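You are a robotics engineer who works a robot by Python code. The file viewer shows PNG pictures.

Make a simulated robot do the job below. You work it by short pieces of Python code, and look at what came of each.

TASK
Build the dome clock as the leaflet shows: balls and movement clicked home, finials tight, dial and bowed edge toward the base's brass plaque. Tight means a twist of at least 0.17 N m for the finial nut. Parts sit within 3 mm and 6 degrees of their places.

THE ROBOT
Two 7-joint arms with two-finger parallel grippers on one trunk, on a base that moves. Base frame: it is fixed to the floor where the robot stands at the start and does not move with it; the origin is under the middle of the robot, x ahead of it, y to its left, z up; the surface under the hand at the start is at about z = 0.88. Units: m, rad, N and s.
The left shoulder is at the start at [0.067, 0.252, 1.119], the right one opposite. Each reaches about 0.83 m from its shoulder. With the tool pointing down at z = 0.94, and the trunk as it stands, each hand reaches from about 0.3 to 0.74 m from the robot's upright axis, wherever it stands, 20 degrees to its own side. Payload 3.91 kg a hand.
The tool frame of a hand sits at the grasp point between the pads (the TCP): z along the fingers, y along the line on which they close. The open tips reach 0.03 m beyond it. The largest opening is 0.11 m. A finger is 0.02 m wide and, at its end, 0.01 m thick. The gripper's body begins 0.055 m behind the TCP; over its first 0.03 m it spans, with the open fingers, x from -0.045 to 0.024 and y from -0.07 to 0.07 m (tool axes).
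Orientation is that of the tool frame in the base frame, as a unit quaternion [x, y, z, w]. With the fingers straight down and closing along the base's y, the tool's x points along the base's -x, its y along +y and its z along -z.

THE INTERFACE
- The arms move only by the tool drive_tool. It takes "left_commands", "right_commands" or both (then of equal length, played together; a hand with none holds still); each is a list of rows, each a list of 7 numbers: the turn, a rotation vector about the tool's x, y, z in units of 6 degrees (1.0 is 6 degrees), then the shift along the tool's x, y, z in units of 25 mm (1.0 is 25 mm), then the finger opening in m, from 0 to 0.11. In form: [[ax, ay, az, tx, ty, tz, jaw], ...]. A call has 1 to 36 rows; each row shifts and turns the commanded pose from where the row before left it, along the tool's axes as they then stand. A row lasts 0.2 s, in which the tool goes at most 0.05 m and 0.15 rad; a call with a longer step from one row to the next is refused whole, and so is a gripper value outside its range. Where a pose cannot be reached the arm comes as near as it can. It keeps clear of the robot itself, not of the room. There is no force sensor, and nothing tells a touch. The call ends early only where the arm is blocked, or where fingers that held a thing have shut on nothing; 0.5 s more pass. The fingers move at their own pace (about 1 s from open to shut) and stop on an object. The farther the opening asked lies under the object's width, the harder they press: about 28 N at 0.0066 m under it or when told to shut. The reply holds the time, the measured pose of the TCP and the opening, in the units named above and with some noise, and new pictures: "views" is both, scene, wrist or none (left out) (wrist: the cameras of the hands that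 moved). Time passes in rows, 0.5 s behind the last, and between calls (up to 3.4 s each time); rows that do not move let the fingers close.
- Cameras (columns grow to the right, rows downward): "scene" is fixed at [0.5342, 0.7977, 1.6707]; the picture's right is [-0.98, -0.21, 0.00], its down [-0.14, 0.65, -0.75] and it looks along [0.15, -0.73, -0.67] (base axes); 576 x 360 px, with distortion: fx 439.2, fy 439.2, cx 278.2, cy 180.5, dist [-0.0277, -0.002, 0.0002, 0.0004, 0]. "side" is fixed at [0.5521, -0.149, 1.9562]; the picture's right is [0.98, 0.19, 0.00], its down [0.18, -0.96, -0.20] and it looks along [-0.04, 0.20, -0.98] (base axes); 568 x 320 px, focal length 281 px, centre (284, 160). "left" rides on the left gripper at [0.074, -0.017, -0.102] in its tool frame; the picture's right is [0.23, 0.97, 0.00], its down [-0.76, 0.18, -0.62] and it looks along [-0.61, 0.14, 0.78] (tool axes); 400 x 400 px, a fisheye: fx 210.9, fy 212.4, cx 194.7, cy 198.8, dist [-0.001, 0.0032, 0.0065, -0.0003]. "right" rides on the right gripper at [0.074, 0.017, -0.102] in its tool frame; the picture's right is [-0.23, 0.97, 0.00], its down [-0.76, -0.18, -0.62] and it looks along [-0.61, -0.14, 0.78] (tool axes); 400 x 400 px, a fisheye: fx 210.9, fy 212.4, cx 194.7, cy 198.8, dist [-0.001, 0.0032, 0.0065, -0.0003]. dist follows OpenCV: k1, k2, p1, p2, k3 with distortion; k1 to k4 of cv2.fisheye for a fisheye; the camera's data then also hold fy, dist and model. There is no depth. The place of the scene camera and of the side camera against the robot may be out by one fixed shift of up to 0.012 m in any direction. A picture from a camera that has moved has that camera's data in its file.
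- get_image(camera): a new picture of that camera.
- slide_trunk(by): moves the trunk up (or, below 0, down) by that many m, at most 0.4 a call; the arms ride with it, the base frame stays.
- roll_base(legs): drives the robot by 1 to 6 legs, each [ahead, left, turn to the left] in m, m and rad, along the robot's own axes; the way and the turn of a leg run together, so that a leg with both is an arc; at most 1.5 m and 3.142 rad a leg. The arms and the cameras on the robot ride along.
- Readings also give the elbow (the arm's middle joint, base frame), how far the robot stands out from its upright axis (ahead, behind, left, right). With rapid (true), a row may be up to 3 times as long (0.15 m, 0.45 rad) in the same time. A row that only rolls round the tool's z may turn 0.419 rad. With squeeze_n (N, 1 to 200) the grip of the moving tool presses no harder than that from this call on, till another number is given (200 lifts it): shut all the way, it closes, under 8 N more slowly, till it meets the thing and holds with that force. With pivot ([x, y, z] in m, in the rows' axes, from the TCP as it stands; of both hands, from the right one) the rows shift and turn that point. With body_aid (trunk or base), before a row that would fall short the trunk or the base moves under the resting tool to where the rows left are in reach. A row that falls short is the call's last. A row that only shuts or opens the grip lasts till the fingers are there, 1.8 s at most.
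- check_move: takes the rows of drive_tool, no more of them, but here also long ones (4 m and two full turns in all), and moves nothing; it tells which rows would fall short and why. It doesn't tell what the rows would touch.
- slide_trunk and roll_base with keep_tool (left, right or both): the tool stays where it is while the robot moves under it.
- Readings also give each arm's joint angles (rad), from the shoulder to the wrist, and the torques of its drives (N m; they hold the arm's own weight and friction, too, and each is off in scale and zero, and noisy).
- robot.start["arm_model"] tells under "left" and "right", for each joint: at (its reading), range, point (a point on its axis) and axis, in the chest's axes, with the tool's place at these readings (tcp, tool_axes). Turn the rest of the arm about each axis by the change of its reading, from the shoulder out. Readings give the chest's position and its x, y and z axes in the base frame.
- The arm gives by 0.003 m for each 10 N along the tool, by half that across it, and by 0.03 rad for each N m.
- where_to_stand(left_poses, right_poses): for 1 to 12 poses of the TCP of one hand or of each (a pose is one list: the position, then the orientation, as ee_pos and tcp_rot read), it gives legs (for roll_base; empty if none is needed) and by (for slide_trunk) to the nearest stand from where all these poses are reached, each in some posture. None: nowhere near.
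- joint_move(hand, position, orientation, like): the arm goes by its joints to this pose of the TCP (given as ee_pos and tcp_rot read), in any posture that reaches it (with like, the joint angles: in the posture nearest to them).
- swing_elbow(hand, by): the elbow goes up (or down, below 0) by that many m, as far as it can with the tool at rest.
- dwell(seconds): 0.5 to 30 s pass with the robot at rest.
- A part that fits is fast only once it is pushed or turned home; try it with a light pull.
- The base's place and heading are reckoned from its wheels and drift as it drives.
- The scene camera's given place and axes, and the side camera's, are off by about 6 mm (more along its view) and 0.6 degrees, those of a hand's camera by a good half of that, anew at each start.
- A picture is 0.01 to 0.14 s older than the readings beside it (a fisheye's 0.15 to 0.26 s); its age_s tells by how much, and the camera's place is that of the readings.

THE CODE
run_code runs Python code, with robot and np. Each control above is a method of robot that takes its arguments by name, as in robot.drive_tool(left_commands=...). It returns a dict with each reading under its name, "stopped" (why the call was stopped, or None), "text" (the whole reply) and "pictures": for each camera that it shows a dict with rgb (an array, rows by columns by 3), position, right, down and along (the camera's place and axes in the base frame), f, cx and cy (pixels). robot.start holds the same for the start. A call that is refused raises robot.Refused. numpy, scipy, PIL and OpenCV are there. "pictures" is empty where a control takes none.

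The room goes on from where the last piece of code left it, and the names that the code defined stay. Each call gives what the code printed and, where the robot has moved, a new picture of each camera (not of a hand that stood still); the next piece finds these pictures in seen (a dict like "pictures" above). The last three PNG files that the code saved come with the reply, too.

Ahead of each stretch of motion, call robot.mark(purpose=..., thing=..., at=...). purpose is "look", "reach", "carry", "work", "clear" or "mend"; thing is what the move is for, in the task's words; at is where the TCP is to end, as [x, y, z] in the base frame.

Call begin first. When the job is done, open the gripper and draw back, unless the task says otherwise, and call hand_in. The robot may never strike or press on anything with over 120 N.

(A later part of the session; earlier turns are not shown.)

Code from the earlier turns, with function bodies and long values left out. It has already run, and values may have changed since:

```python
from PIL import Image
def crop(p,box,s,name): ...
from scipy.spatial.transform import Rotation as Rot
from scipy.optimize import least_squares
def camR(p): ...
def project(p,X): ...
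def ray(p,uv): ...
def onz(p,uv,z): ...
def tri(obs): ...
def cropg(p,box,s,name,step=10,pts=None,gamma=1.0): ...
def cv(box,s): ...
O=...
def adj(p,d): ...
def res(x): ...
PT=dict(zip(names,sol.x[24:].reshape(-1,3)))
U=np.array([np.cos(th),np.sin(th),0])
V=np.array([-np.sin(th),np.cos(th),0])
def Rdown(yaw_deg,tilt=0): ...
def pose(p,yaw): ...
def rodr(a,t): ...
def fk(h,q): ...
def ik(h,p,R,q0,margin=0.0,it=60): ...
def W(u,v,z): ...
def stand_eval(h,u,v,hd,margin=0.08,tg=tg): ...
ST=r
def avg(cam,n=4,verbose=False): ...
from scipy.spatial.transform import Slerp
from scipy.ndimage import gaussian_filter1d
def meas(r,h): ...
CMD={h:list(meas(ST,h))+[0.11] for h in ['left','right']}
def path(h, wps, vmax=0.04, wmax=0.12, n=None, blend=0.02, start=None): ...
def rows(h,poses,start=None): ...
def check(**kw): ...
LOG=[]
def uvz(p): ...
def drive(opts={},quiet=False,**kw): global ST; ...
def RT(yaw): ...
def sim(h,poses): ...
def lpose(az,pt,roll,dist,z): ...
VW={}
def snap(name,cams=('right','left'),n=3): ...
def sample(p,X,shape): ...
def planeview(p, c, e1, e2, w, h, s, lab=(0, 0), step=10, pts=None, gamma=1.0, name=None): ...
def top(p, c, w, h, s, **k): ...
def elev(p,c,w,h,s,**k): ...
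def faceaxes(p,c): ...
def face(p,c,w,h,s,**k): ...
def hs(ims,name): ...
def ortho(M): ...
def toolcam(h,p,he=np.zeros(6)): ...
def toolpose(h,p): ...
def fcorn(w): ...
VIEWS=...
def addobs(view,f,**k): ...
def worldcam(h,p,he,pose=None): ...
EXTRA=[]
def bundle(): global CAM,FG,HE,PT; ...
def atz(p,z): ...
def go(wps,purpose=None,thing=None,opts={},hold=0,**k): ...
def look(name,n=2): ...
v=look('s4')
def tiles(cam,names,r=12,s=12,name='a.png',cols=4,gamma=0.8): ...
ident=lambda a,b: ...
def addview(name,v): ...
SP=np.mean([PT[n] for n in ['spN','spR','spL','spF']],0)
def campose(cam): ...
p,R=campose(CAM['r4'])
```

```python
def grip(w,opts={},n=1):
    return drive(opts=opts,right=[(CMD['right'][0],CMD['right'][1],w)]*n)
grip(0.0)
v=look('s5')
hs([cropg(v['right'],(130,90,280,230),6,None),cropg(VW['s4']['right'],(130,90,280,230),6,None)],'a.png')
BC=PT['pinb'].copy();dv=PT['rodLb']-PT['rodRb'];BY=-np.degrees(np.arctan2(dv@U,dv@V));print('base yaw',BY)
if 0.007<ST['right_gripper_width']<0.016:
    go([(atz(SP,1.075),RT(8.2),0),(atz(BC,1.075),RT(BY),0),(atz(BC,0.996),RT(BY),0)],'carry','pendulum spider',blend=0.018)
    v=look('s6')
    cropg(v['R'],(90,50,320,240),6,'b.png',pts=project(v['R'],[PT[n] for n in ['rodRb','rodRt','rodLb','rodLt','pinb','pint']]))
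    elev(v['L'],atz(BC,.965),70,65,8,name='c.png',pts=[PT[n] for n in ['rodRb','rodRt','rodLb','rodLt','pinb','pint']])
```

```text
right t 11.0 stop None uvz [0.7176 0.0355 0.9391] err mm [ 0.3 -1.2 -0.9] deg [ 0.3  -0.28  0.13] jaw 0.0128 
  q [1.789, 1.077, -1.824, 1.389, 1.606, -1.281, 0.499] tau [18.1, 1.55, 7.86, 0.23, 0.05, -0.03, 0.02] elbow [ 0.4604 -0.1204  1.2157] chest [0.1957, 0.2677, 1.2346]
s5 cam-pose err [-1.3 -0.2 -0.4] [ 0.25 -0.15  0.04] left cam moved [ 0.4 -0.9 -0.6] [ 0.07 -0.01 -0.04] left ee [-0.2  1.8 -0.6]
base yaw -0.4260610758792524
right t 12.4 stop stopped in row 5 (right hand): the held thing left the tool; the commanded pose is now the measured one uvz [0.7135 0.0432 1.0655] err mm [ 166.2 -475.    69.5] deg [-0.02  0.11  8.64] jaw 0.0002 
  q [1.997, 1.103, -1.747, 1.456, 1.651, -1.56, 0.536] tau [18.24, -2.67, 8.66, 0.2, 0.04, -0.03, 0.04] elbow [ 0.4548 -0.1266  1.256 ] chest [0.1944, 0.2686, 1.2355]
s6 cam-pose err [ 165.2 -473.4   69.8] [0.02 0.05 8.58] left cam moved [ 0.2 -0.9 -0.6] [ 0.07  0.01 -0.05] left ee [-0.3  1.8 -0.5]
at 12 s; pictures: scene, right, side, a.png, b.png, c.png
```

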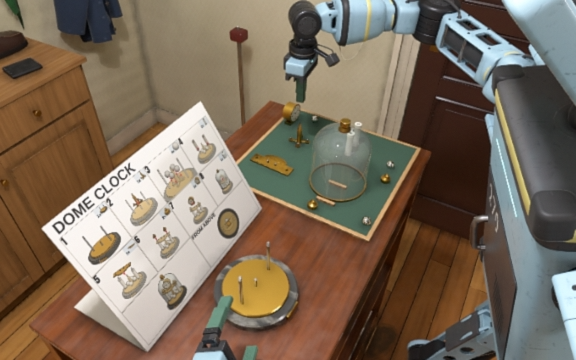

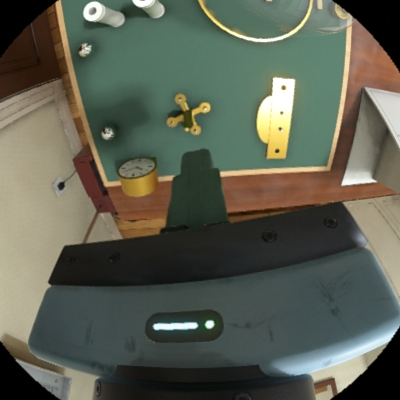

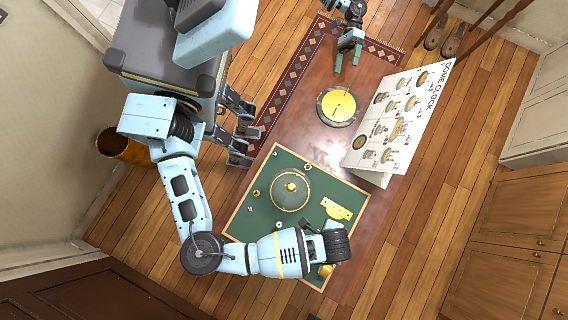

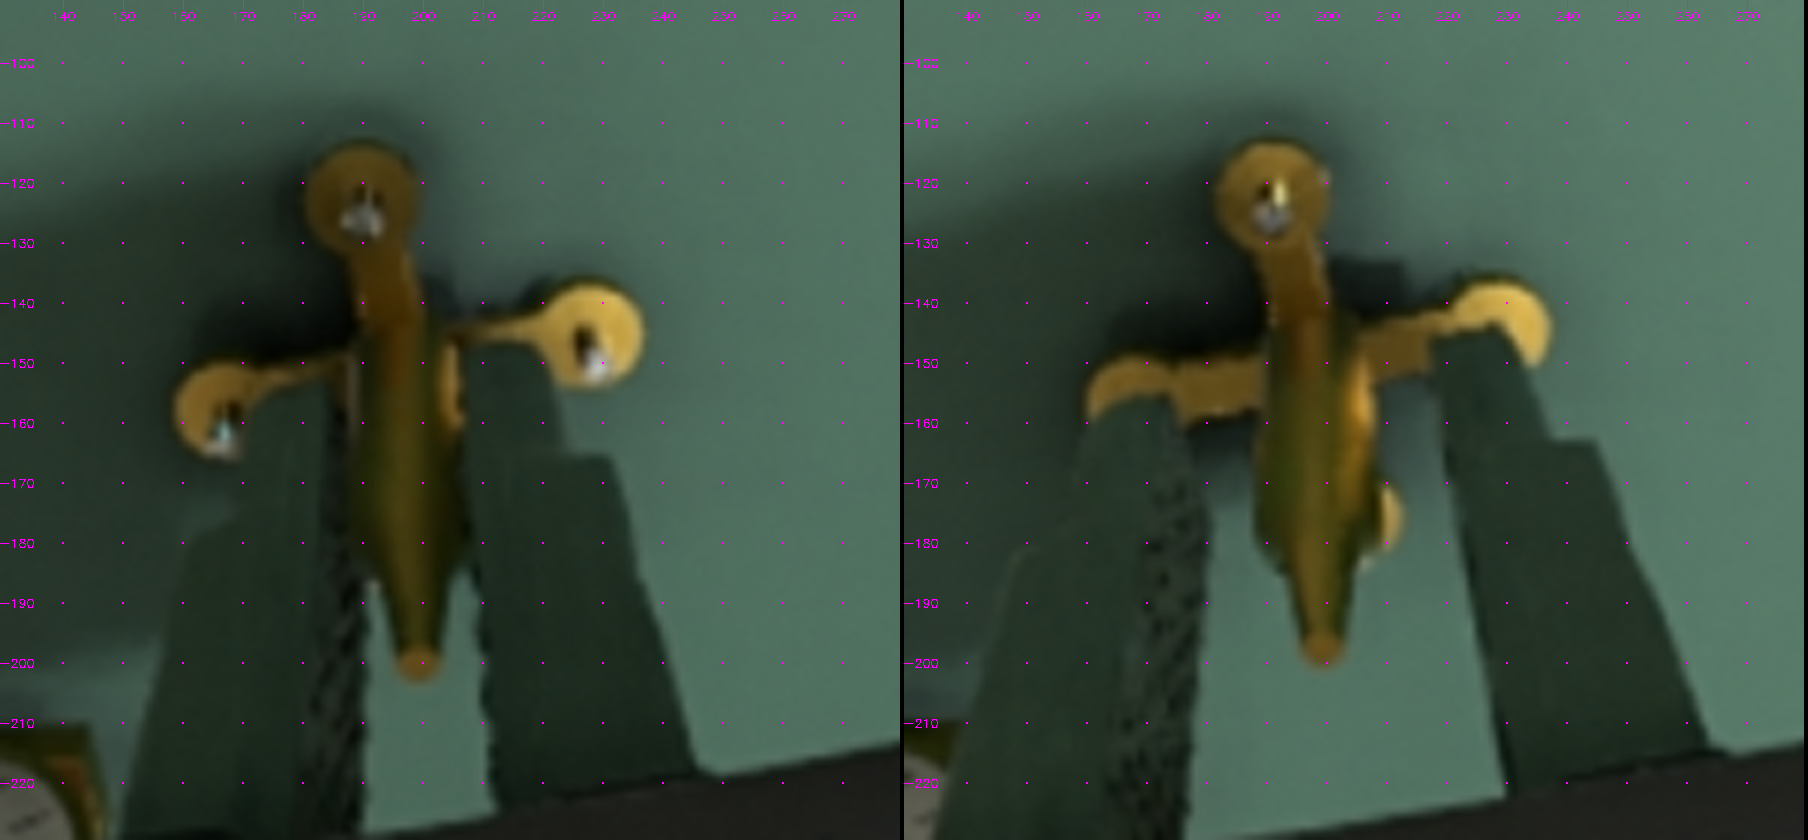

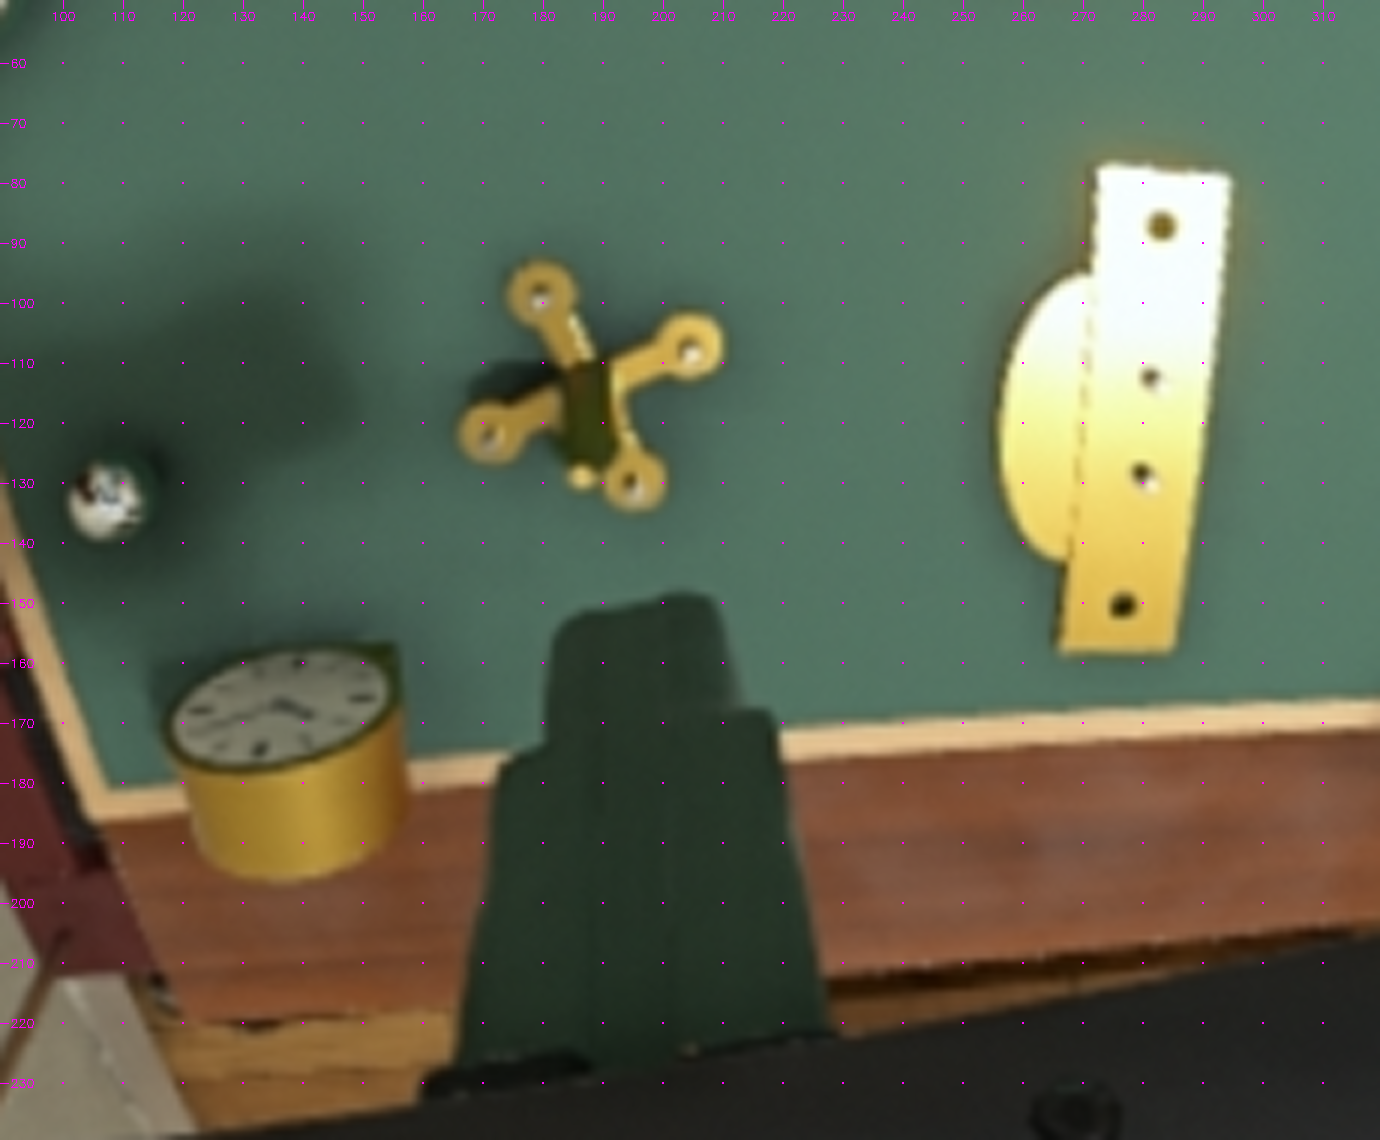

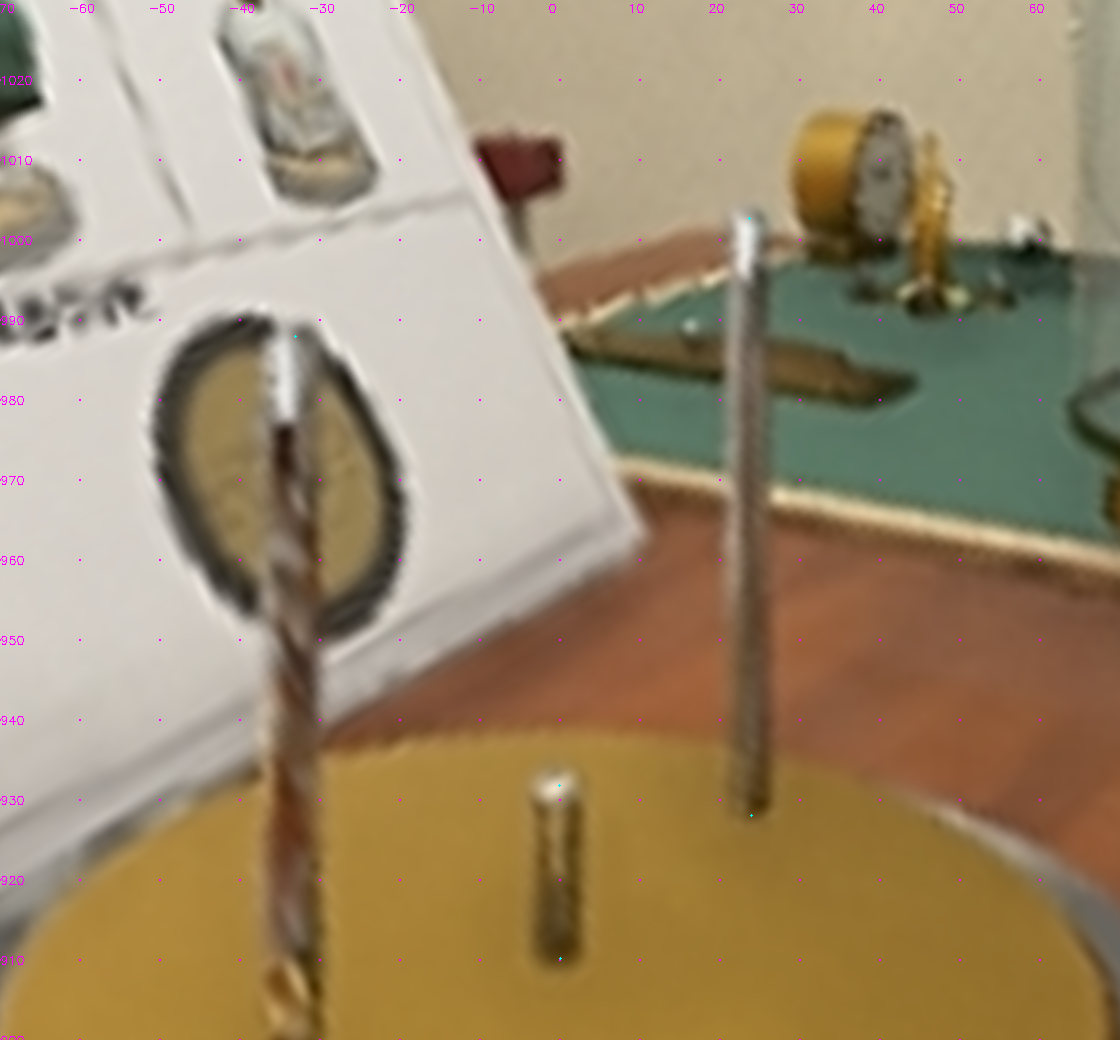

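```python
print(ST['text']);print(LOG[-2][0]['text'])
a4=VW['s4']['right']['rgb'];a5=VW['s5']['right']['rgb']
g=lambda a:a.mean(2)
im=np.stack([g(a4),g(a5),g(a5)],2)
cropg(im,(0,0,400,250),4,'a.png',step=0,gamma=0.7)
hs([elev(VW[k]['L'],atz(SP,.95),50,75,4.5) for k in ['s4','s5','s6']],'b.png')
hs([elev(VW[k]['R'],atz(SP,.92),22,50,10,gamma=0.6) for k in ['s4','s5']],'c.png')
```

```text
t: 12.4
left_ee_pos: [0.6824, 0.4616, 0.9792]
left_tcp_rot: [-0.154, 0.763, -0.618, -0.115]
left_gripper_width: 0.1101
left_joint angles: [1.178, 0.894, -1.232, 1.414, -0.473, 1.033, -2.906]
left_joint torques: [18.0, 5.6, 7.13, 2.76, 0.85, 0.07, 0.2]
left_elbow: [0.4074, 0.7616, 1.0993]
right_ee_pos: [0.6887, -0.1915, 1.0655]
right_tcp_rot: [0.094, 0.996, 0.0, -0.001]
right_gripper_width: 0.0002
right_joint angles: [1.997, 1.103, -1.747, 1.456, 1.651, -1.56, 0.536]
right_joint torques: [18.24, -2.67, 8.66, 0.2, 0.04, -0.03, 0.04]
right_elbow: [0.3888, -0.2678, 1.256]
right joints allow a turn about the tool's z of: [2.443, -3.491]
trunk travel left (down, up): [-0.484, 0.031]
robot x, y, heading: [0.1852, 0.2711, 0.007]
stands out: [0.55, 0.28, 0.566, 0.602]
chest position: [0.1944, 0.2686, 1.2355]
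chest axes: [[0.9685, 0.0019, -0.2492], [-0.0019, 1.0, 0.0001], [0.2492, 0.0004, 0.9685]]
stopped in row 5 (right hand): the held thing left the tool; the commanded pose is now the measured one
t: 11.0
left_ee_pos: [0.6825, 0.4616, 0.9791]
left_tcp_rot: [-0.154, 0.763, -0.618, -0.115]
left_gripper_width: 0.1101
left_joint angles: [1.183, 0.895, -1.23, 1.417, -0.473, 1.031, -2.902]
left_joint torques: [17.29, 5.3, 6.79, 2.13, 0.83, 0.19, 0.15]
left_elbow: [0.4041, 0.7605, 1.0994]
right_ee_pos: [0.6901, -0.2001, 0.9391]
right_tcp_rot: [0.093, 0.996, 0.002, 0.003]
right_gripper_width: 0.0128
right_joint angles: [1.789, 1.077, -1.824, 1.389, 1.606, -1.281, 0.499]
right_joint torques: [18.1, 1.55, 7.86, 0.23, 0.05, -0.03, 0.02]
right_elbow: [0.3961, -0.2637, 1.2157]
right joints allow a turn about the tool's z of: [2.443, -3.491]
trunk travel left (down, up): [-0.483, 0.031]
robot x, y, heading: [0.1852, 0.2711, 0.007]
stands out: [0.55, 0.28, 0.567, 0.599]
chest position: [0.1957, 0.2677, 1.2346]
chest axes: [[0.9676, 0.0019, -0.2526], [-0.0019, 1.0, 0.0], [0.2526, 0.0005, 0.9676]]
at 12 s; pictures: a.png, b.png, c.png
```

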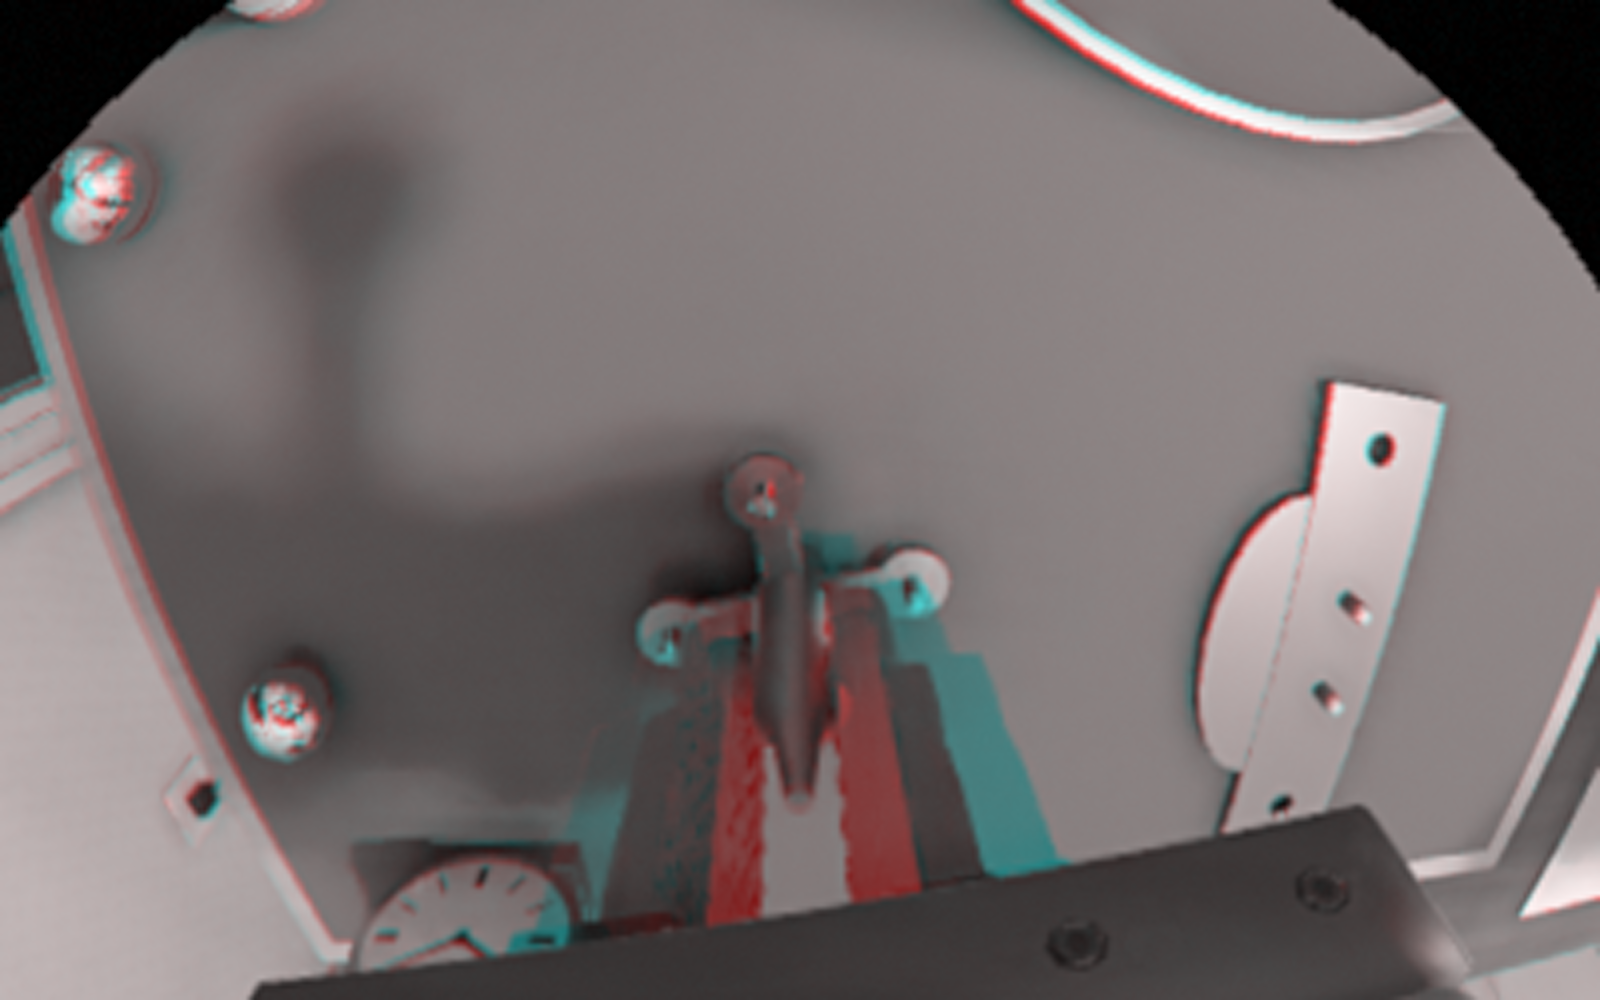

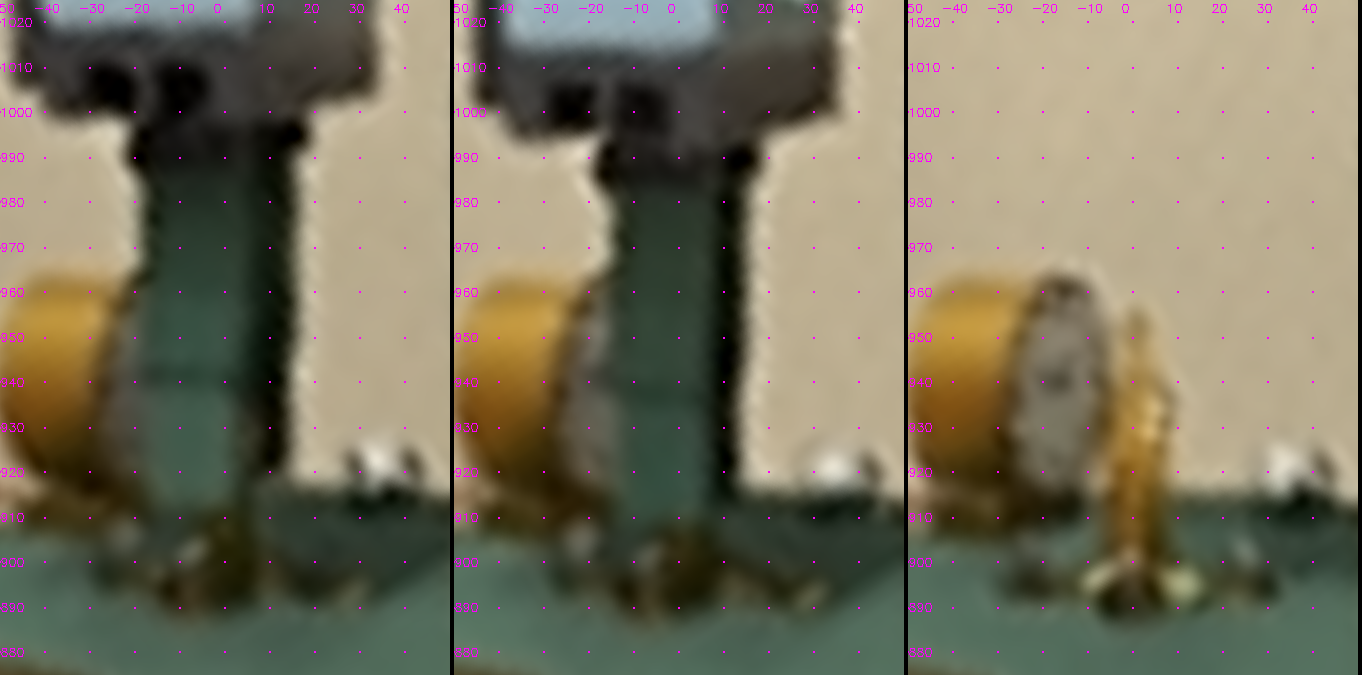

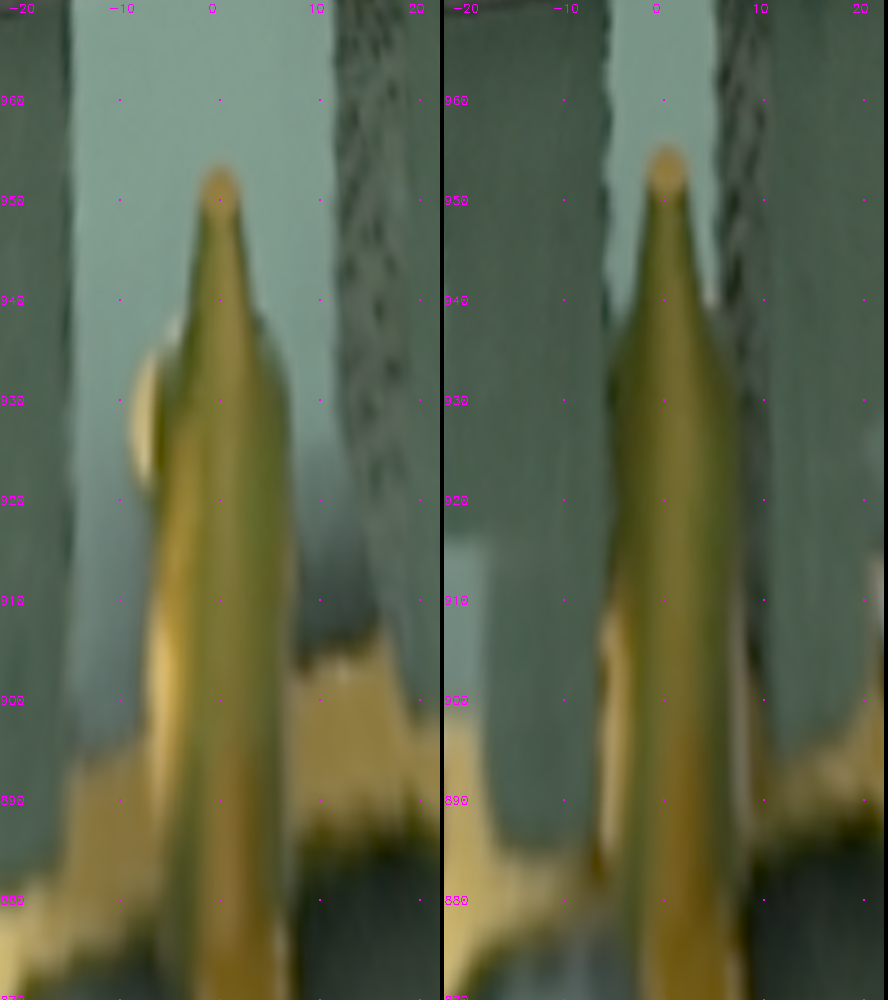

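```python
CMD['right']=list(meas(ST,'right'))+[0.0]
v=look('s6')
f=cv((90,50),6)
ob=dict(plateh1=(1162,226),plateh2=(1123,605),ball4=(108,499),dial=(282,707),matC=(88,822))
for n,xy in ob.items():print(n,f(*xy)-project(v['R'],PT[n])[0],uvz(onz(v['R'],f(*xy),PT[n][2])[0]-PT[n])*1e3)
Q=onz(v['R'],[f(542,294),f(491,432),f(690,346),f(635,480)],0.893);print(uvz(Q)*1e3,uvz(Q.mean(0))*1e3)
dv=Q[3]-Q[0];dw=Q[2]-Q[1];print(np.degrees(np.arctan2(dv@V,dv@U)),np.degrees(np.arctan2(-dw@U,dw@V)))
print(uvz(onz(v['R'],f(582,476),0.9526))*1e3)
top(v['R'],SP,40,40,10,name='a.png');print(v['right']['age_s'])
```

```text
s6 cam-pose err [-1.   1.6  0.3] [ 0.04 -0.06 -0.06] left cam moved [ 0.2 -0.9 -0.6] [ 0.07  0.01 -0.05] left ee [-0.3  1.8 -0.5]
plateh1 [-0.7408 -0.396 ] [-0.4915 -1.1202  0.    ]
plateh2 [-0.6566 -0.4767] [-0.8291 -1.1829  0.    ]
ball4 [-1.2237  0.0447] [-0.2611 -1.9171  0.    ]
dial [-1.0247  0.3423] [ 0.3667 -1.5998  0.    ]
matC [-1.7768 -0.1737] [-0.717  -3.3626  0.    ]
[[694.4701  23.5053 893.    ]
 [725.2128   8.4487 893.    ]
 [709.118   54.4804 893.    ]
 [739.9861  39.8435 893.    ]] [717.1968  31.5695 893.    ]
19.74582913200598 19.272003567110442
[[716.7023  32.2227 952.6   ]]
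0.199
at 12 s; pictures: a.png
```

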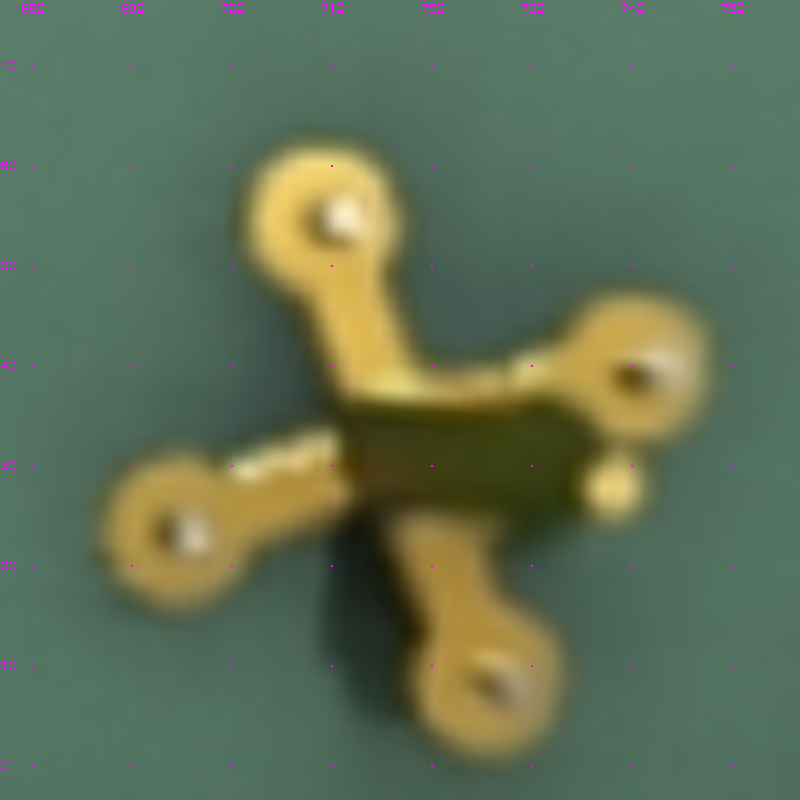

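```python
def go(wps,purpose=None,thing=None,opts={},hold=0,jaw=None,**k):
    ps=path('right',wps,**k);ps=ps+[ps[-1]]*hold
    if jaw is not None: ps=[(p,R,jaw) for p,R,j in ps]
    if purpose: robot.mark(purpose=purpose,thing=thing,at=[round(float(x),4) for x in ps[-1][0]])
    r=drive(opts=opts,right=ps)
    if r['stopped']: CMD['right']=list(meas(r,'right'))+[CMD['right'][2]]
    return r
SP=W(.7175,.0330,.893)
CMD['right'][0]=CMD['right'][0]+W(-.0005,.001,0)
go([(atz(SP,1.0),RT(19.5),0.028),(atz(SP,0.936),RT(19.5),0.028)],'mend','pendulum spider',vmax=0.028,hold=1,jaw=0.028)
v=look('s7')
print(uvz(onz(v['R'],project(v['T'],[0,0,.043]),.893)))
hs([cropg(v['right'],(130,90,280,230),6,None,pts=project(v['T'],[[0,0,.0425],[0,0,-.017],[.0243,0,.0425],[0,.0243,.0425],[0,-.0243,.0425]]),gamma=0.7),top(v['R'],SP,36,36,7)],'a.png')
```

```text
right t 14.2 stop None uvz [0.7181 0.0327 0.9354] err mm [ 0.6 -0.3 -0.6] deg [ 0.08 -0.22 -0.16] jaw 0.0279 
  q [1.754, 1.072, -1.805, 1.37, 1.6, -1.276, 0.293] tau [18.34, 0.96, 7.72, 0.16, -0.08, 0.09, 0.02] elbow [ 0.4658 -0.1179  1.2108] chest [0.1939, 0.2678, 1.2361]
s7 cam-pose err [-0.   0.5  0.1] [ 0.14 -0.12 -0.13] left cam moved [ 0.1 -1.  -0.3] [ 0.07 -0.02 -0.05] left ee [-0.5  1.7 -0.2]
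[[0.7178 0.0331 0.893 ]]
at 14 s; pictures: scene, right, side, a.png
```

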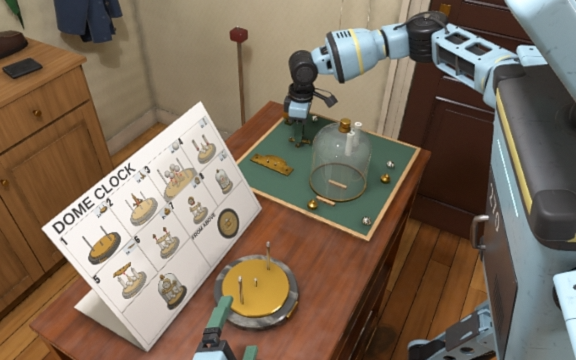

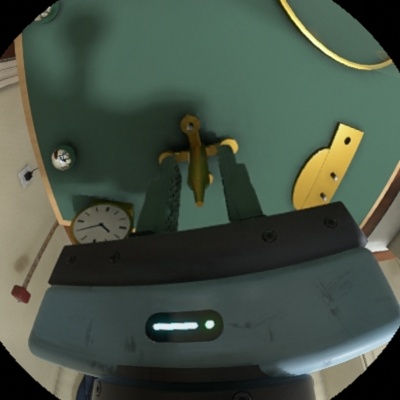

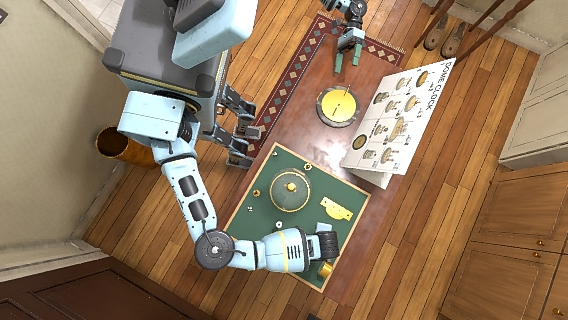

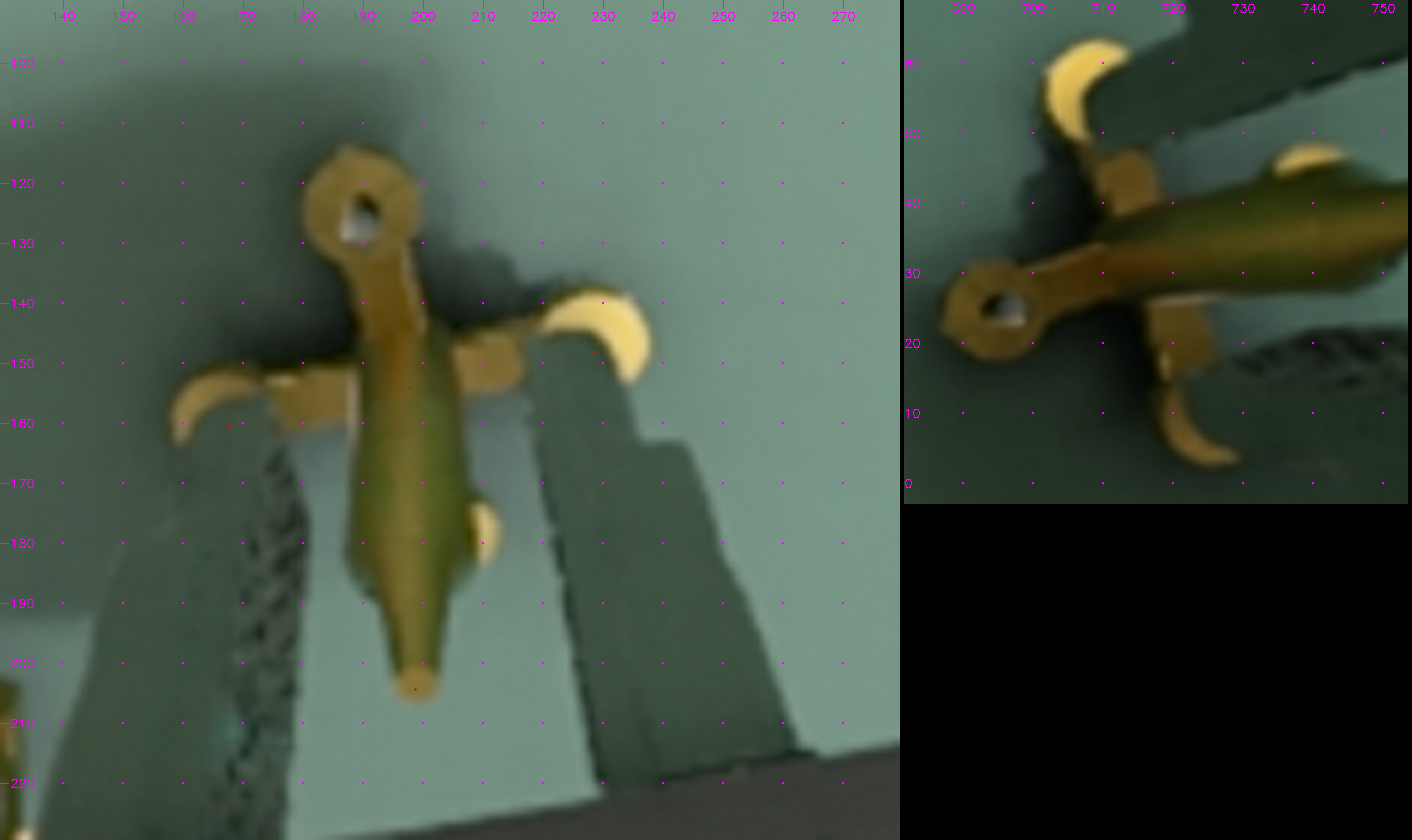

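```python
grip(0.0)
v=look('s8')
go([(atz(SP,0.961),RT(19.5),0)],'carry','pendulum spider',n=4)
v=look('s9')
hs([cropg(VW[k]['right'],(140,100,255,230),6,None,gamma=0.7) for k in ['s8','s9']],'a.png')
```

```text
right t 14.8 stop None uvz [0.7181 0.0329 0.9355] err mm [ 0.6 -0.1 -0.5] deg [ 0.08 -0.22 -0.04] jaw 0.0134 
  q [1.754, 1.072, -1.805, 1.37, 1.6, -1.276, 0.293] tau [17.59, 1.15, 8.2, 0.23, -0.04, -0.04, 0.02] elbow [ 0.4658 -0.1179  1.2108] chest [0.1939, 0.2679, 1.2361]
s8 cam-pose err [0.1 0.7 0.1] [ 0.15 -0.14 -0.12] left cam moved [ 0.1 -0.8 -0.3] [ 0.07 -0.02 -0.04] left ee [-0.4  1.9 -0.3]
right t 15.9 stop None uvz [0.7196 0.0323 0.9593] err mm [ 2.1 -0.7 -1.7] deg [ 0.08 -0.22 -0.04] jaw 0.0134 
  q [1.792, 1.089, -1.782, 1.396, 1.6, -1.333, 0.3] tau [17.73, 0.54, 8.49, -0.07, 0.08, -0.03, 0.0] elbow [ 0.4563 -0.1219  1.2233] chest [0.1939, 0.2678, 1.2361]
s9 cam-pose err [-0.8 -0.2 -0.3] [ 0.23 -0.22 -0.14] left cam moved [ 0.1 -0.8 -0.3] [ 0.07 -0.02 -0.04] left ee [-0.4  1.8 -0.2]
at 16 s; pictures: scene, right, side, a.png
```

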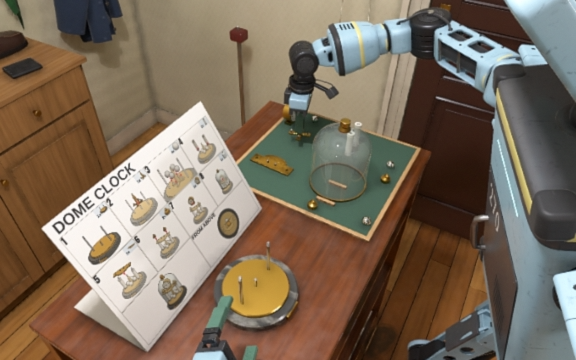

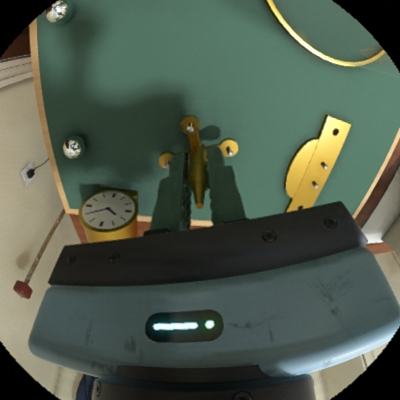

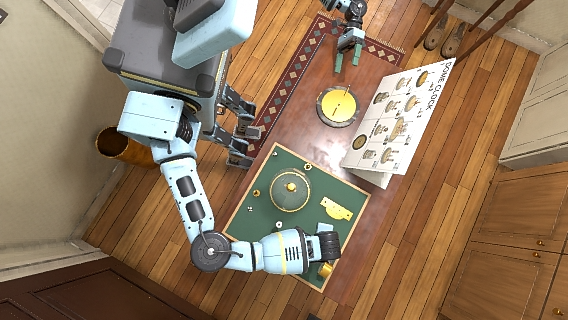

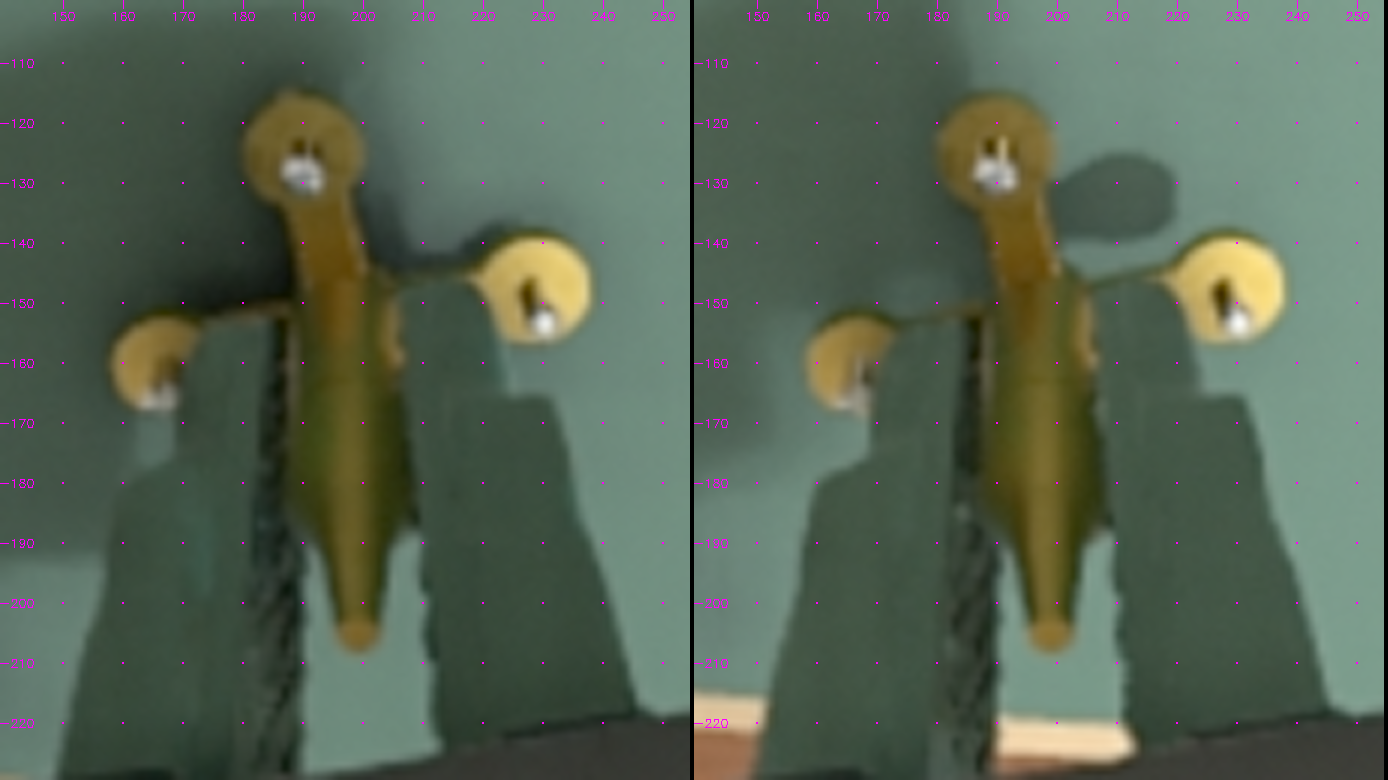

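```python
def path(h,wps,vmax=0.04,wmax=0.12,n=None,blend=0.02,start=None,ramp=(0.25,0.55,0.85)):
    s0=start or CMD[h]
    Ps=[np.array(s0[0])]+[np.array(w[0],float) for w in wps];Rs=[s0[1]]+[w[1] for w in wps];Js=[s0[2]]+[w[2] for w in wps]
    L=[max(np.linalg.norm(Ps[i+1]-Ps[i])/vmax,(Rs[i+1]*Rs[i].inv()).magnitude()/wmax,1e-3) for i in range(len(wps))]
    s=np.r_[0,np.cumsum(L)];N=600;ss=np.linspace(0,s[-1],N)
    P=np.stack([np.interp(ss,s,[p[k] for p in Ps]) for k in range(3)],1)
    if len(wps)>1 and blend>0:
        sg=min(blend/vmax/s[-1]*N,N/5)
        E=np.r_[2*P[0]-P[:0:-1],P,2*P[-1]-P[-2::-1]]
        P=gaussian_filter1d(E,sg,axis=0)[N-1:2*N-1]
    def wts(n):
        w=np.ones(n)
        for i,x in enumerate(ramp):
            if i<n: w[i]=min(w[i],x);w[-1-i]=min(w[-1-i],x)
        return w
    if n is None:
        n=1
        while wts(n).sum()<s[-1]: n+=1
    w=wts(n);t=np.minimum(np.cumsum(w)/w.sum()*s[-1],s[-1]);sl=Slerp(s,Rot.concatenate(Rs))
    return [(np.array([np.interp(x,ss,P[:,k]) for k in range(3)]),sl(x),float(np.interp(x,s,Js))) for x in t]
go([(atz(SP,1.065),RT(19.5),0),(atz(BC,1.07),RT(BY),0),(atz(BC,0.989),RT(BY),0)],'carry','pendulum spider',blend=0.018,vmax=0.036,hold=1)
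v=look('s10')
cropg(v['R'],(90,50,320,240),6,'b.png',pts=project(v['R'],[PT[n] for n in ['rodRb','rodRt','rodLb','rodLt','pinb','pint']]))
elev(v['L'],atz(BC,.965),70,65,8,name='c.png',pts=[PT[n] for n in ['rodRb','rodRt','rodLb','rodLt','pinb','pint']]);
```

```text
right t 20.9 stop None uvz [0.5471 0.5185 0.9878] err mm [-0.2  0.4 -1.2] deg [-0.11 -0.02  0.2 ] jaw 0.0134 
  q [1.833, 0.016, -1.758, 1.216, 1.644, -1.401, 1.532] tau [22.23, 0.79, 8.17, -0.06, -0.06, 0.16, -0.02] elbow [0.5042 0.2151 1.2301] chest [0.1947, 0.2681, 1.2354]
s10 cam-pose err [ 0.7  0.4 -1.9] [-0.01  0.06  0.13] left cam moved [ 0.2 -0.8 -0.1] [ 0.08 -0.03 -0.04] left ee [-0.4  1.8 -0.1]
at 21 s; pictures: scene, right, side, b.png, c.png
```

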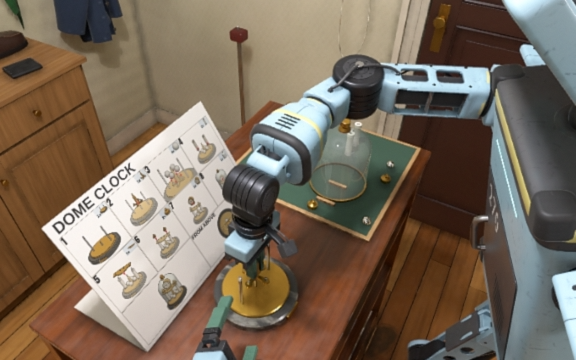

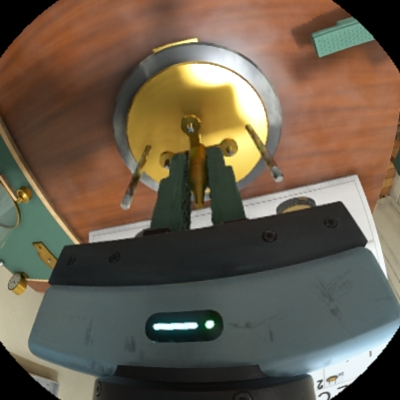

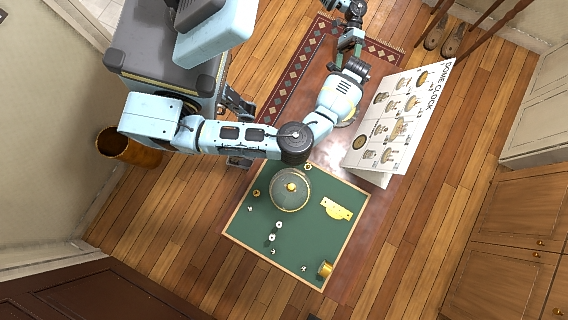

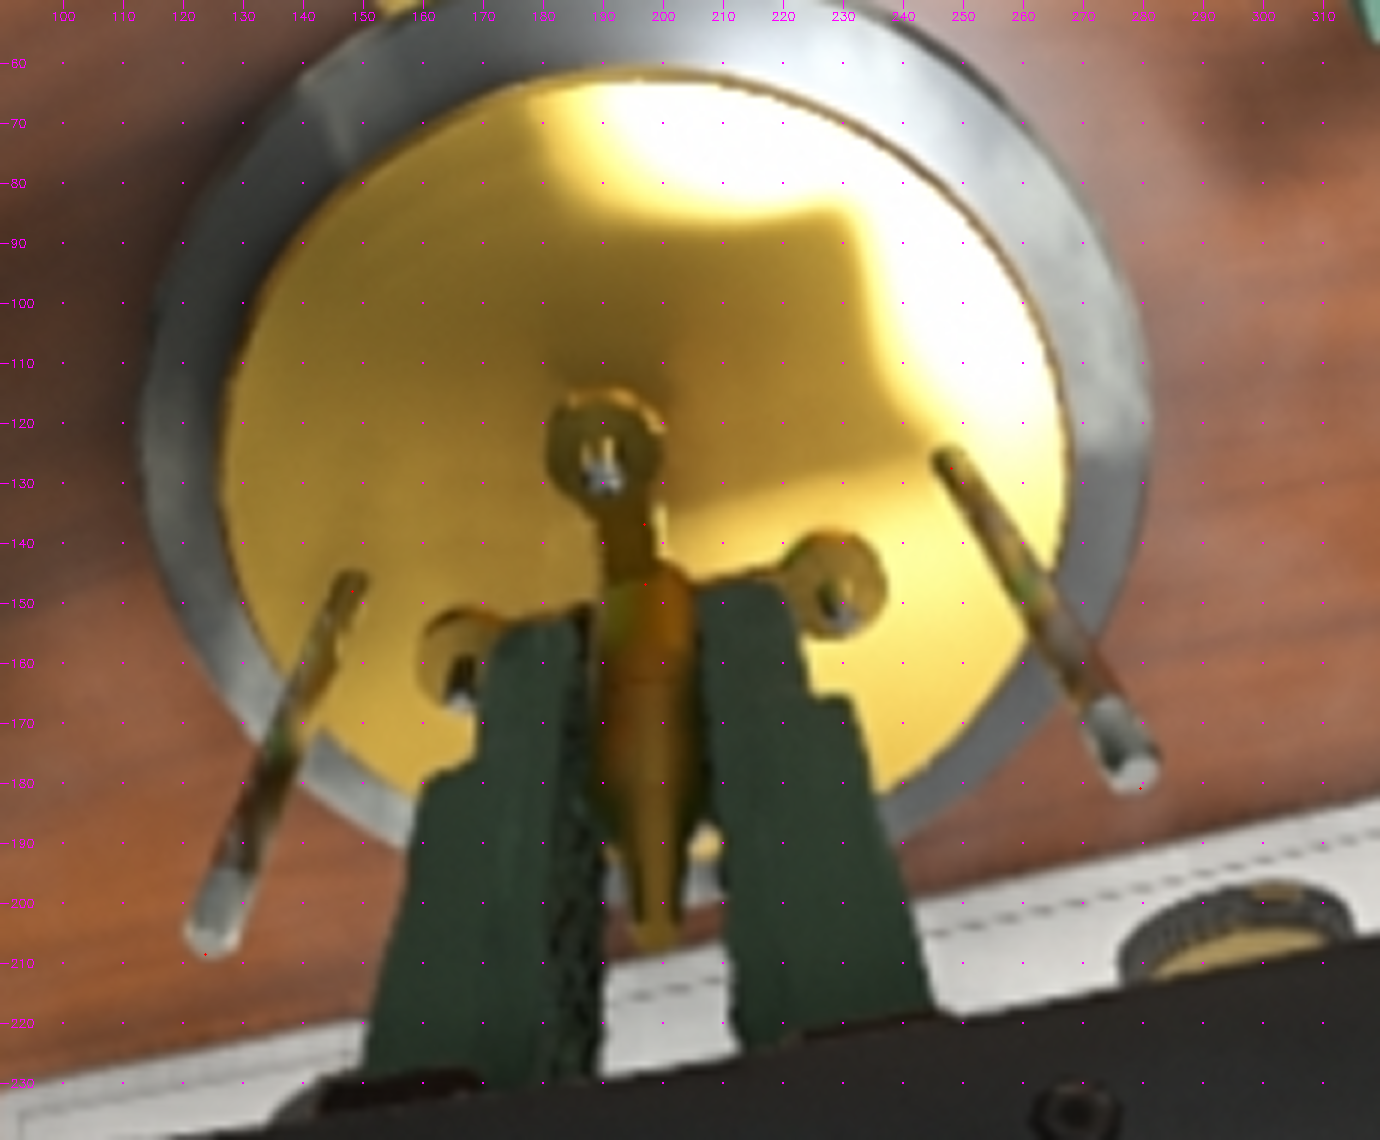

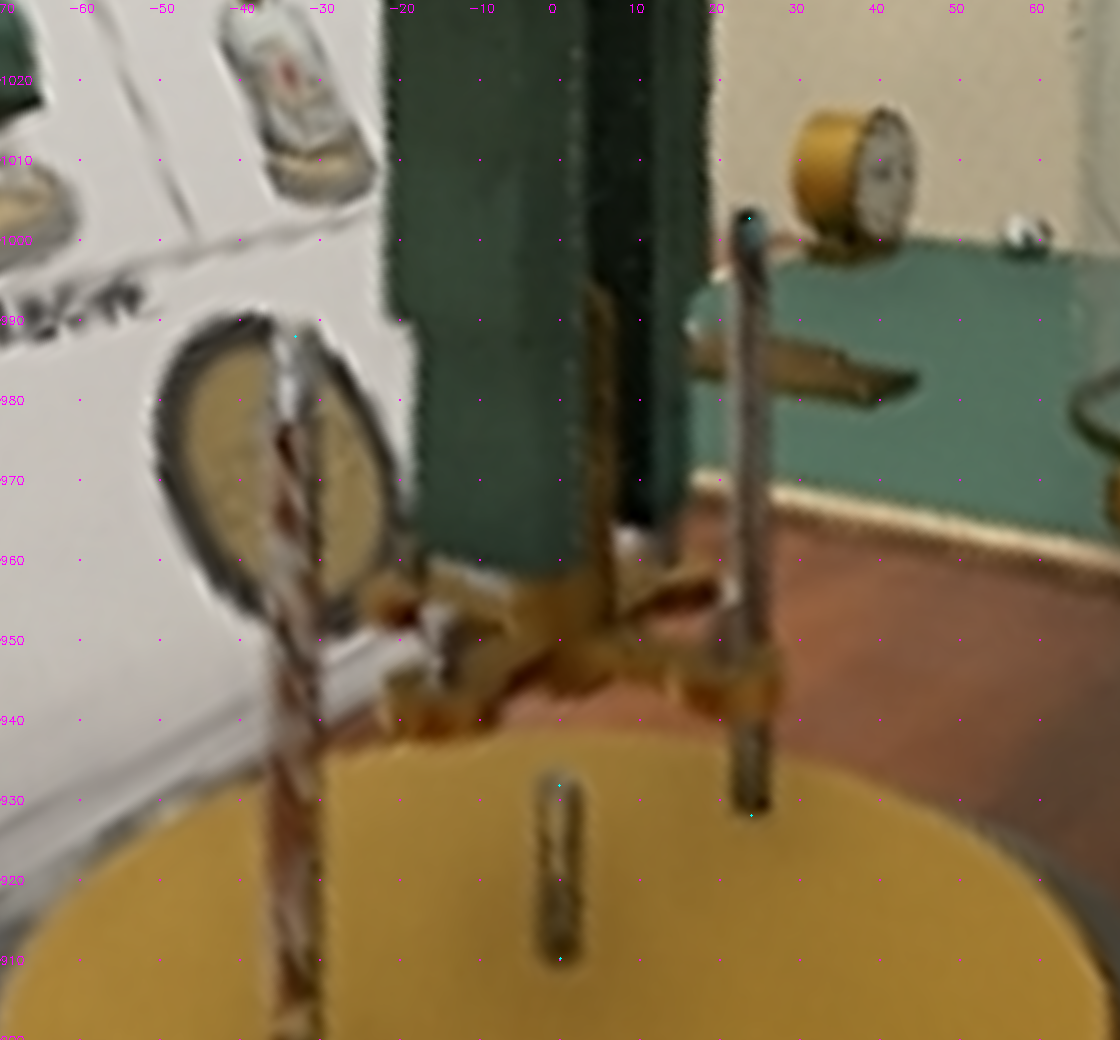

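```python
from scipy.ndimage import map_coordinates
f=cv((90,50),6)
addview('r10',v);addobs('r10',f,rodRb=(352,585),rodLb=(948,461),rodRt=(210,940),rodLt=(1136,773))
def circle(c,r,n=90,a0=0,a1=360):
    a=np.radians(np.linspace(a0,a1,n,endpoint=False));return c+r*(np.cos(a)[:,None]*U+np.sin(a)[:,None]*V)
def pnp(cam,obs,yaw=False):
    X=np.array([PT[n] if isinstance(n,str) else n for n,uv in obs]);uv=np.array([o[1] for o in obs])
    def mk(x):
        q=dict(cam);q['position']=cam['position']+x[:3]
        if yaw:
            Rz=Rot.from_rotvec([0,0,x[3]])
            for k in['right','down','along']:q[k]=Rz.apply(cam[k])
        return q
    s=least_squares(lambda x:(project(mk(x),X)-uv).ravel(),np.zeros(4 if yaw else 3),x_scale=1e-3)
    print('pnp shift mm',np.round(uvz(s.x[:3])*1e3,2),'yaw',np.degrees(s.x[3:]),'res',np.round(s.fun,1));return mk(s.x)
cam=pnp(v['R'],[(n,O[n]['r10']) for n in ['rodRb','rodLb','rodRt','rodLt']],True)
print(uvz(campose(cam)[0]-BC))
top(cam,BC,95,95,6,name='a.png')
top(v['L'],BC,95,95,6,name='b.png');
```

```text
pnp shift mm [0.58 0.09 1.74] yaw [-0.1166] res [ 0.4 -0.1  0.2 -0.  -0.2  0.1 -0.1 -0. ]
[0.0008 0.0003 0.079 ]
at 21 s; pictures: a.png, b.png
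```

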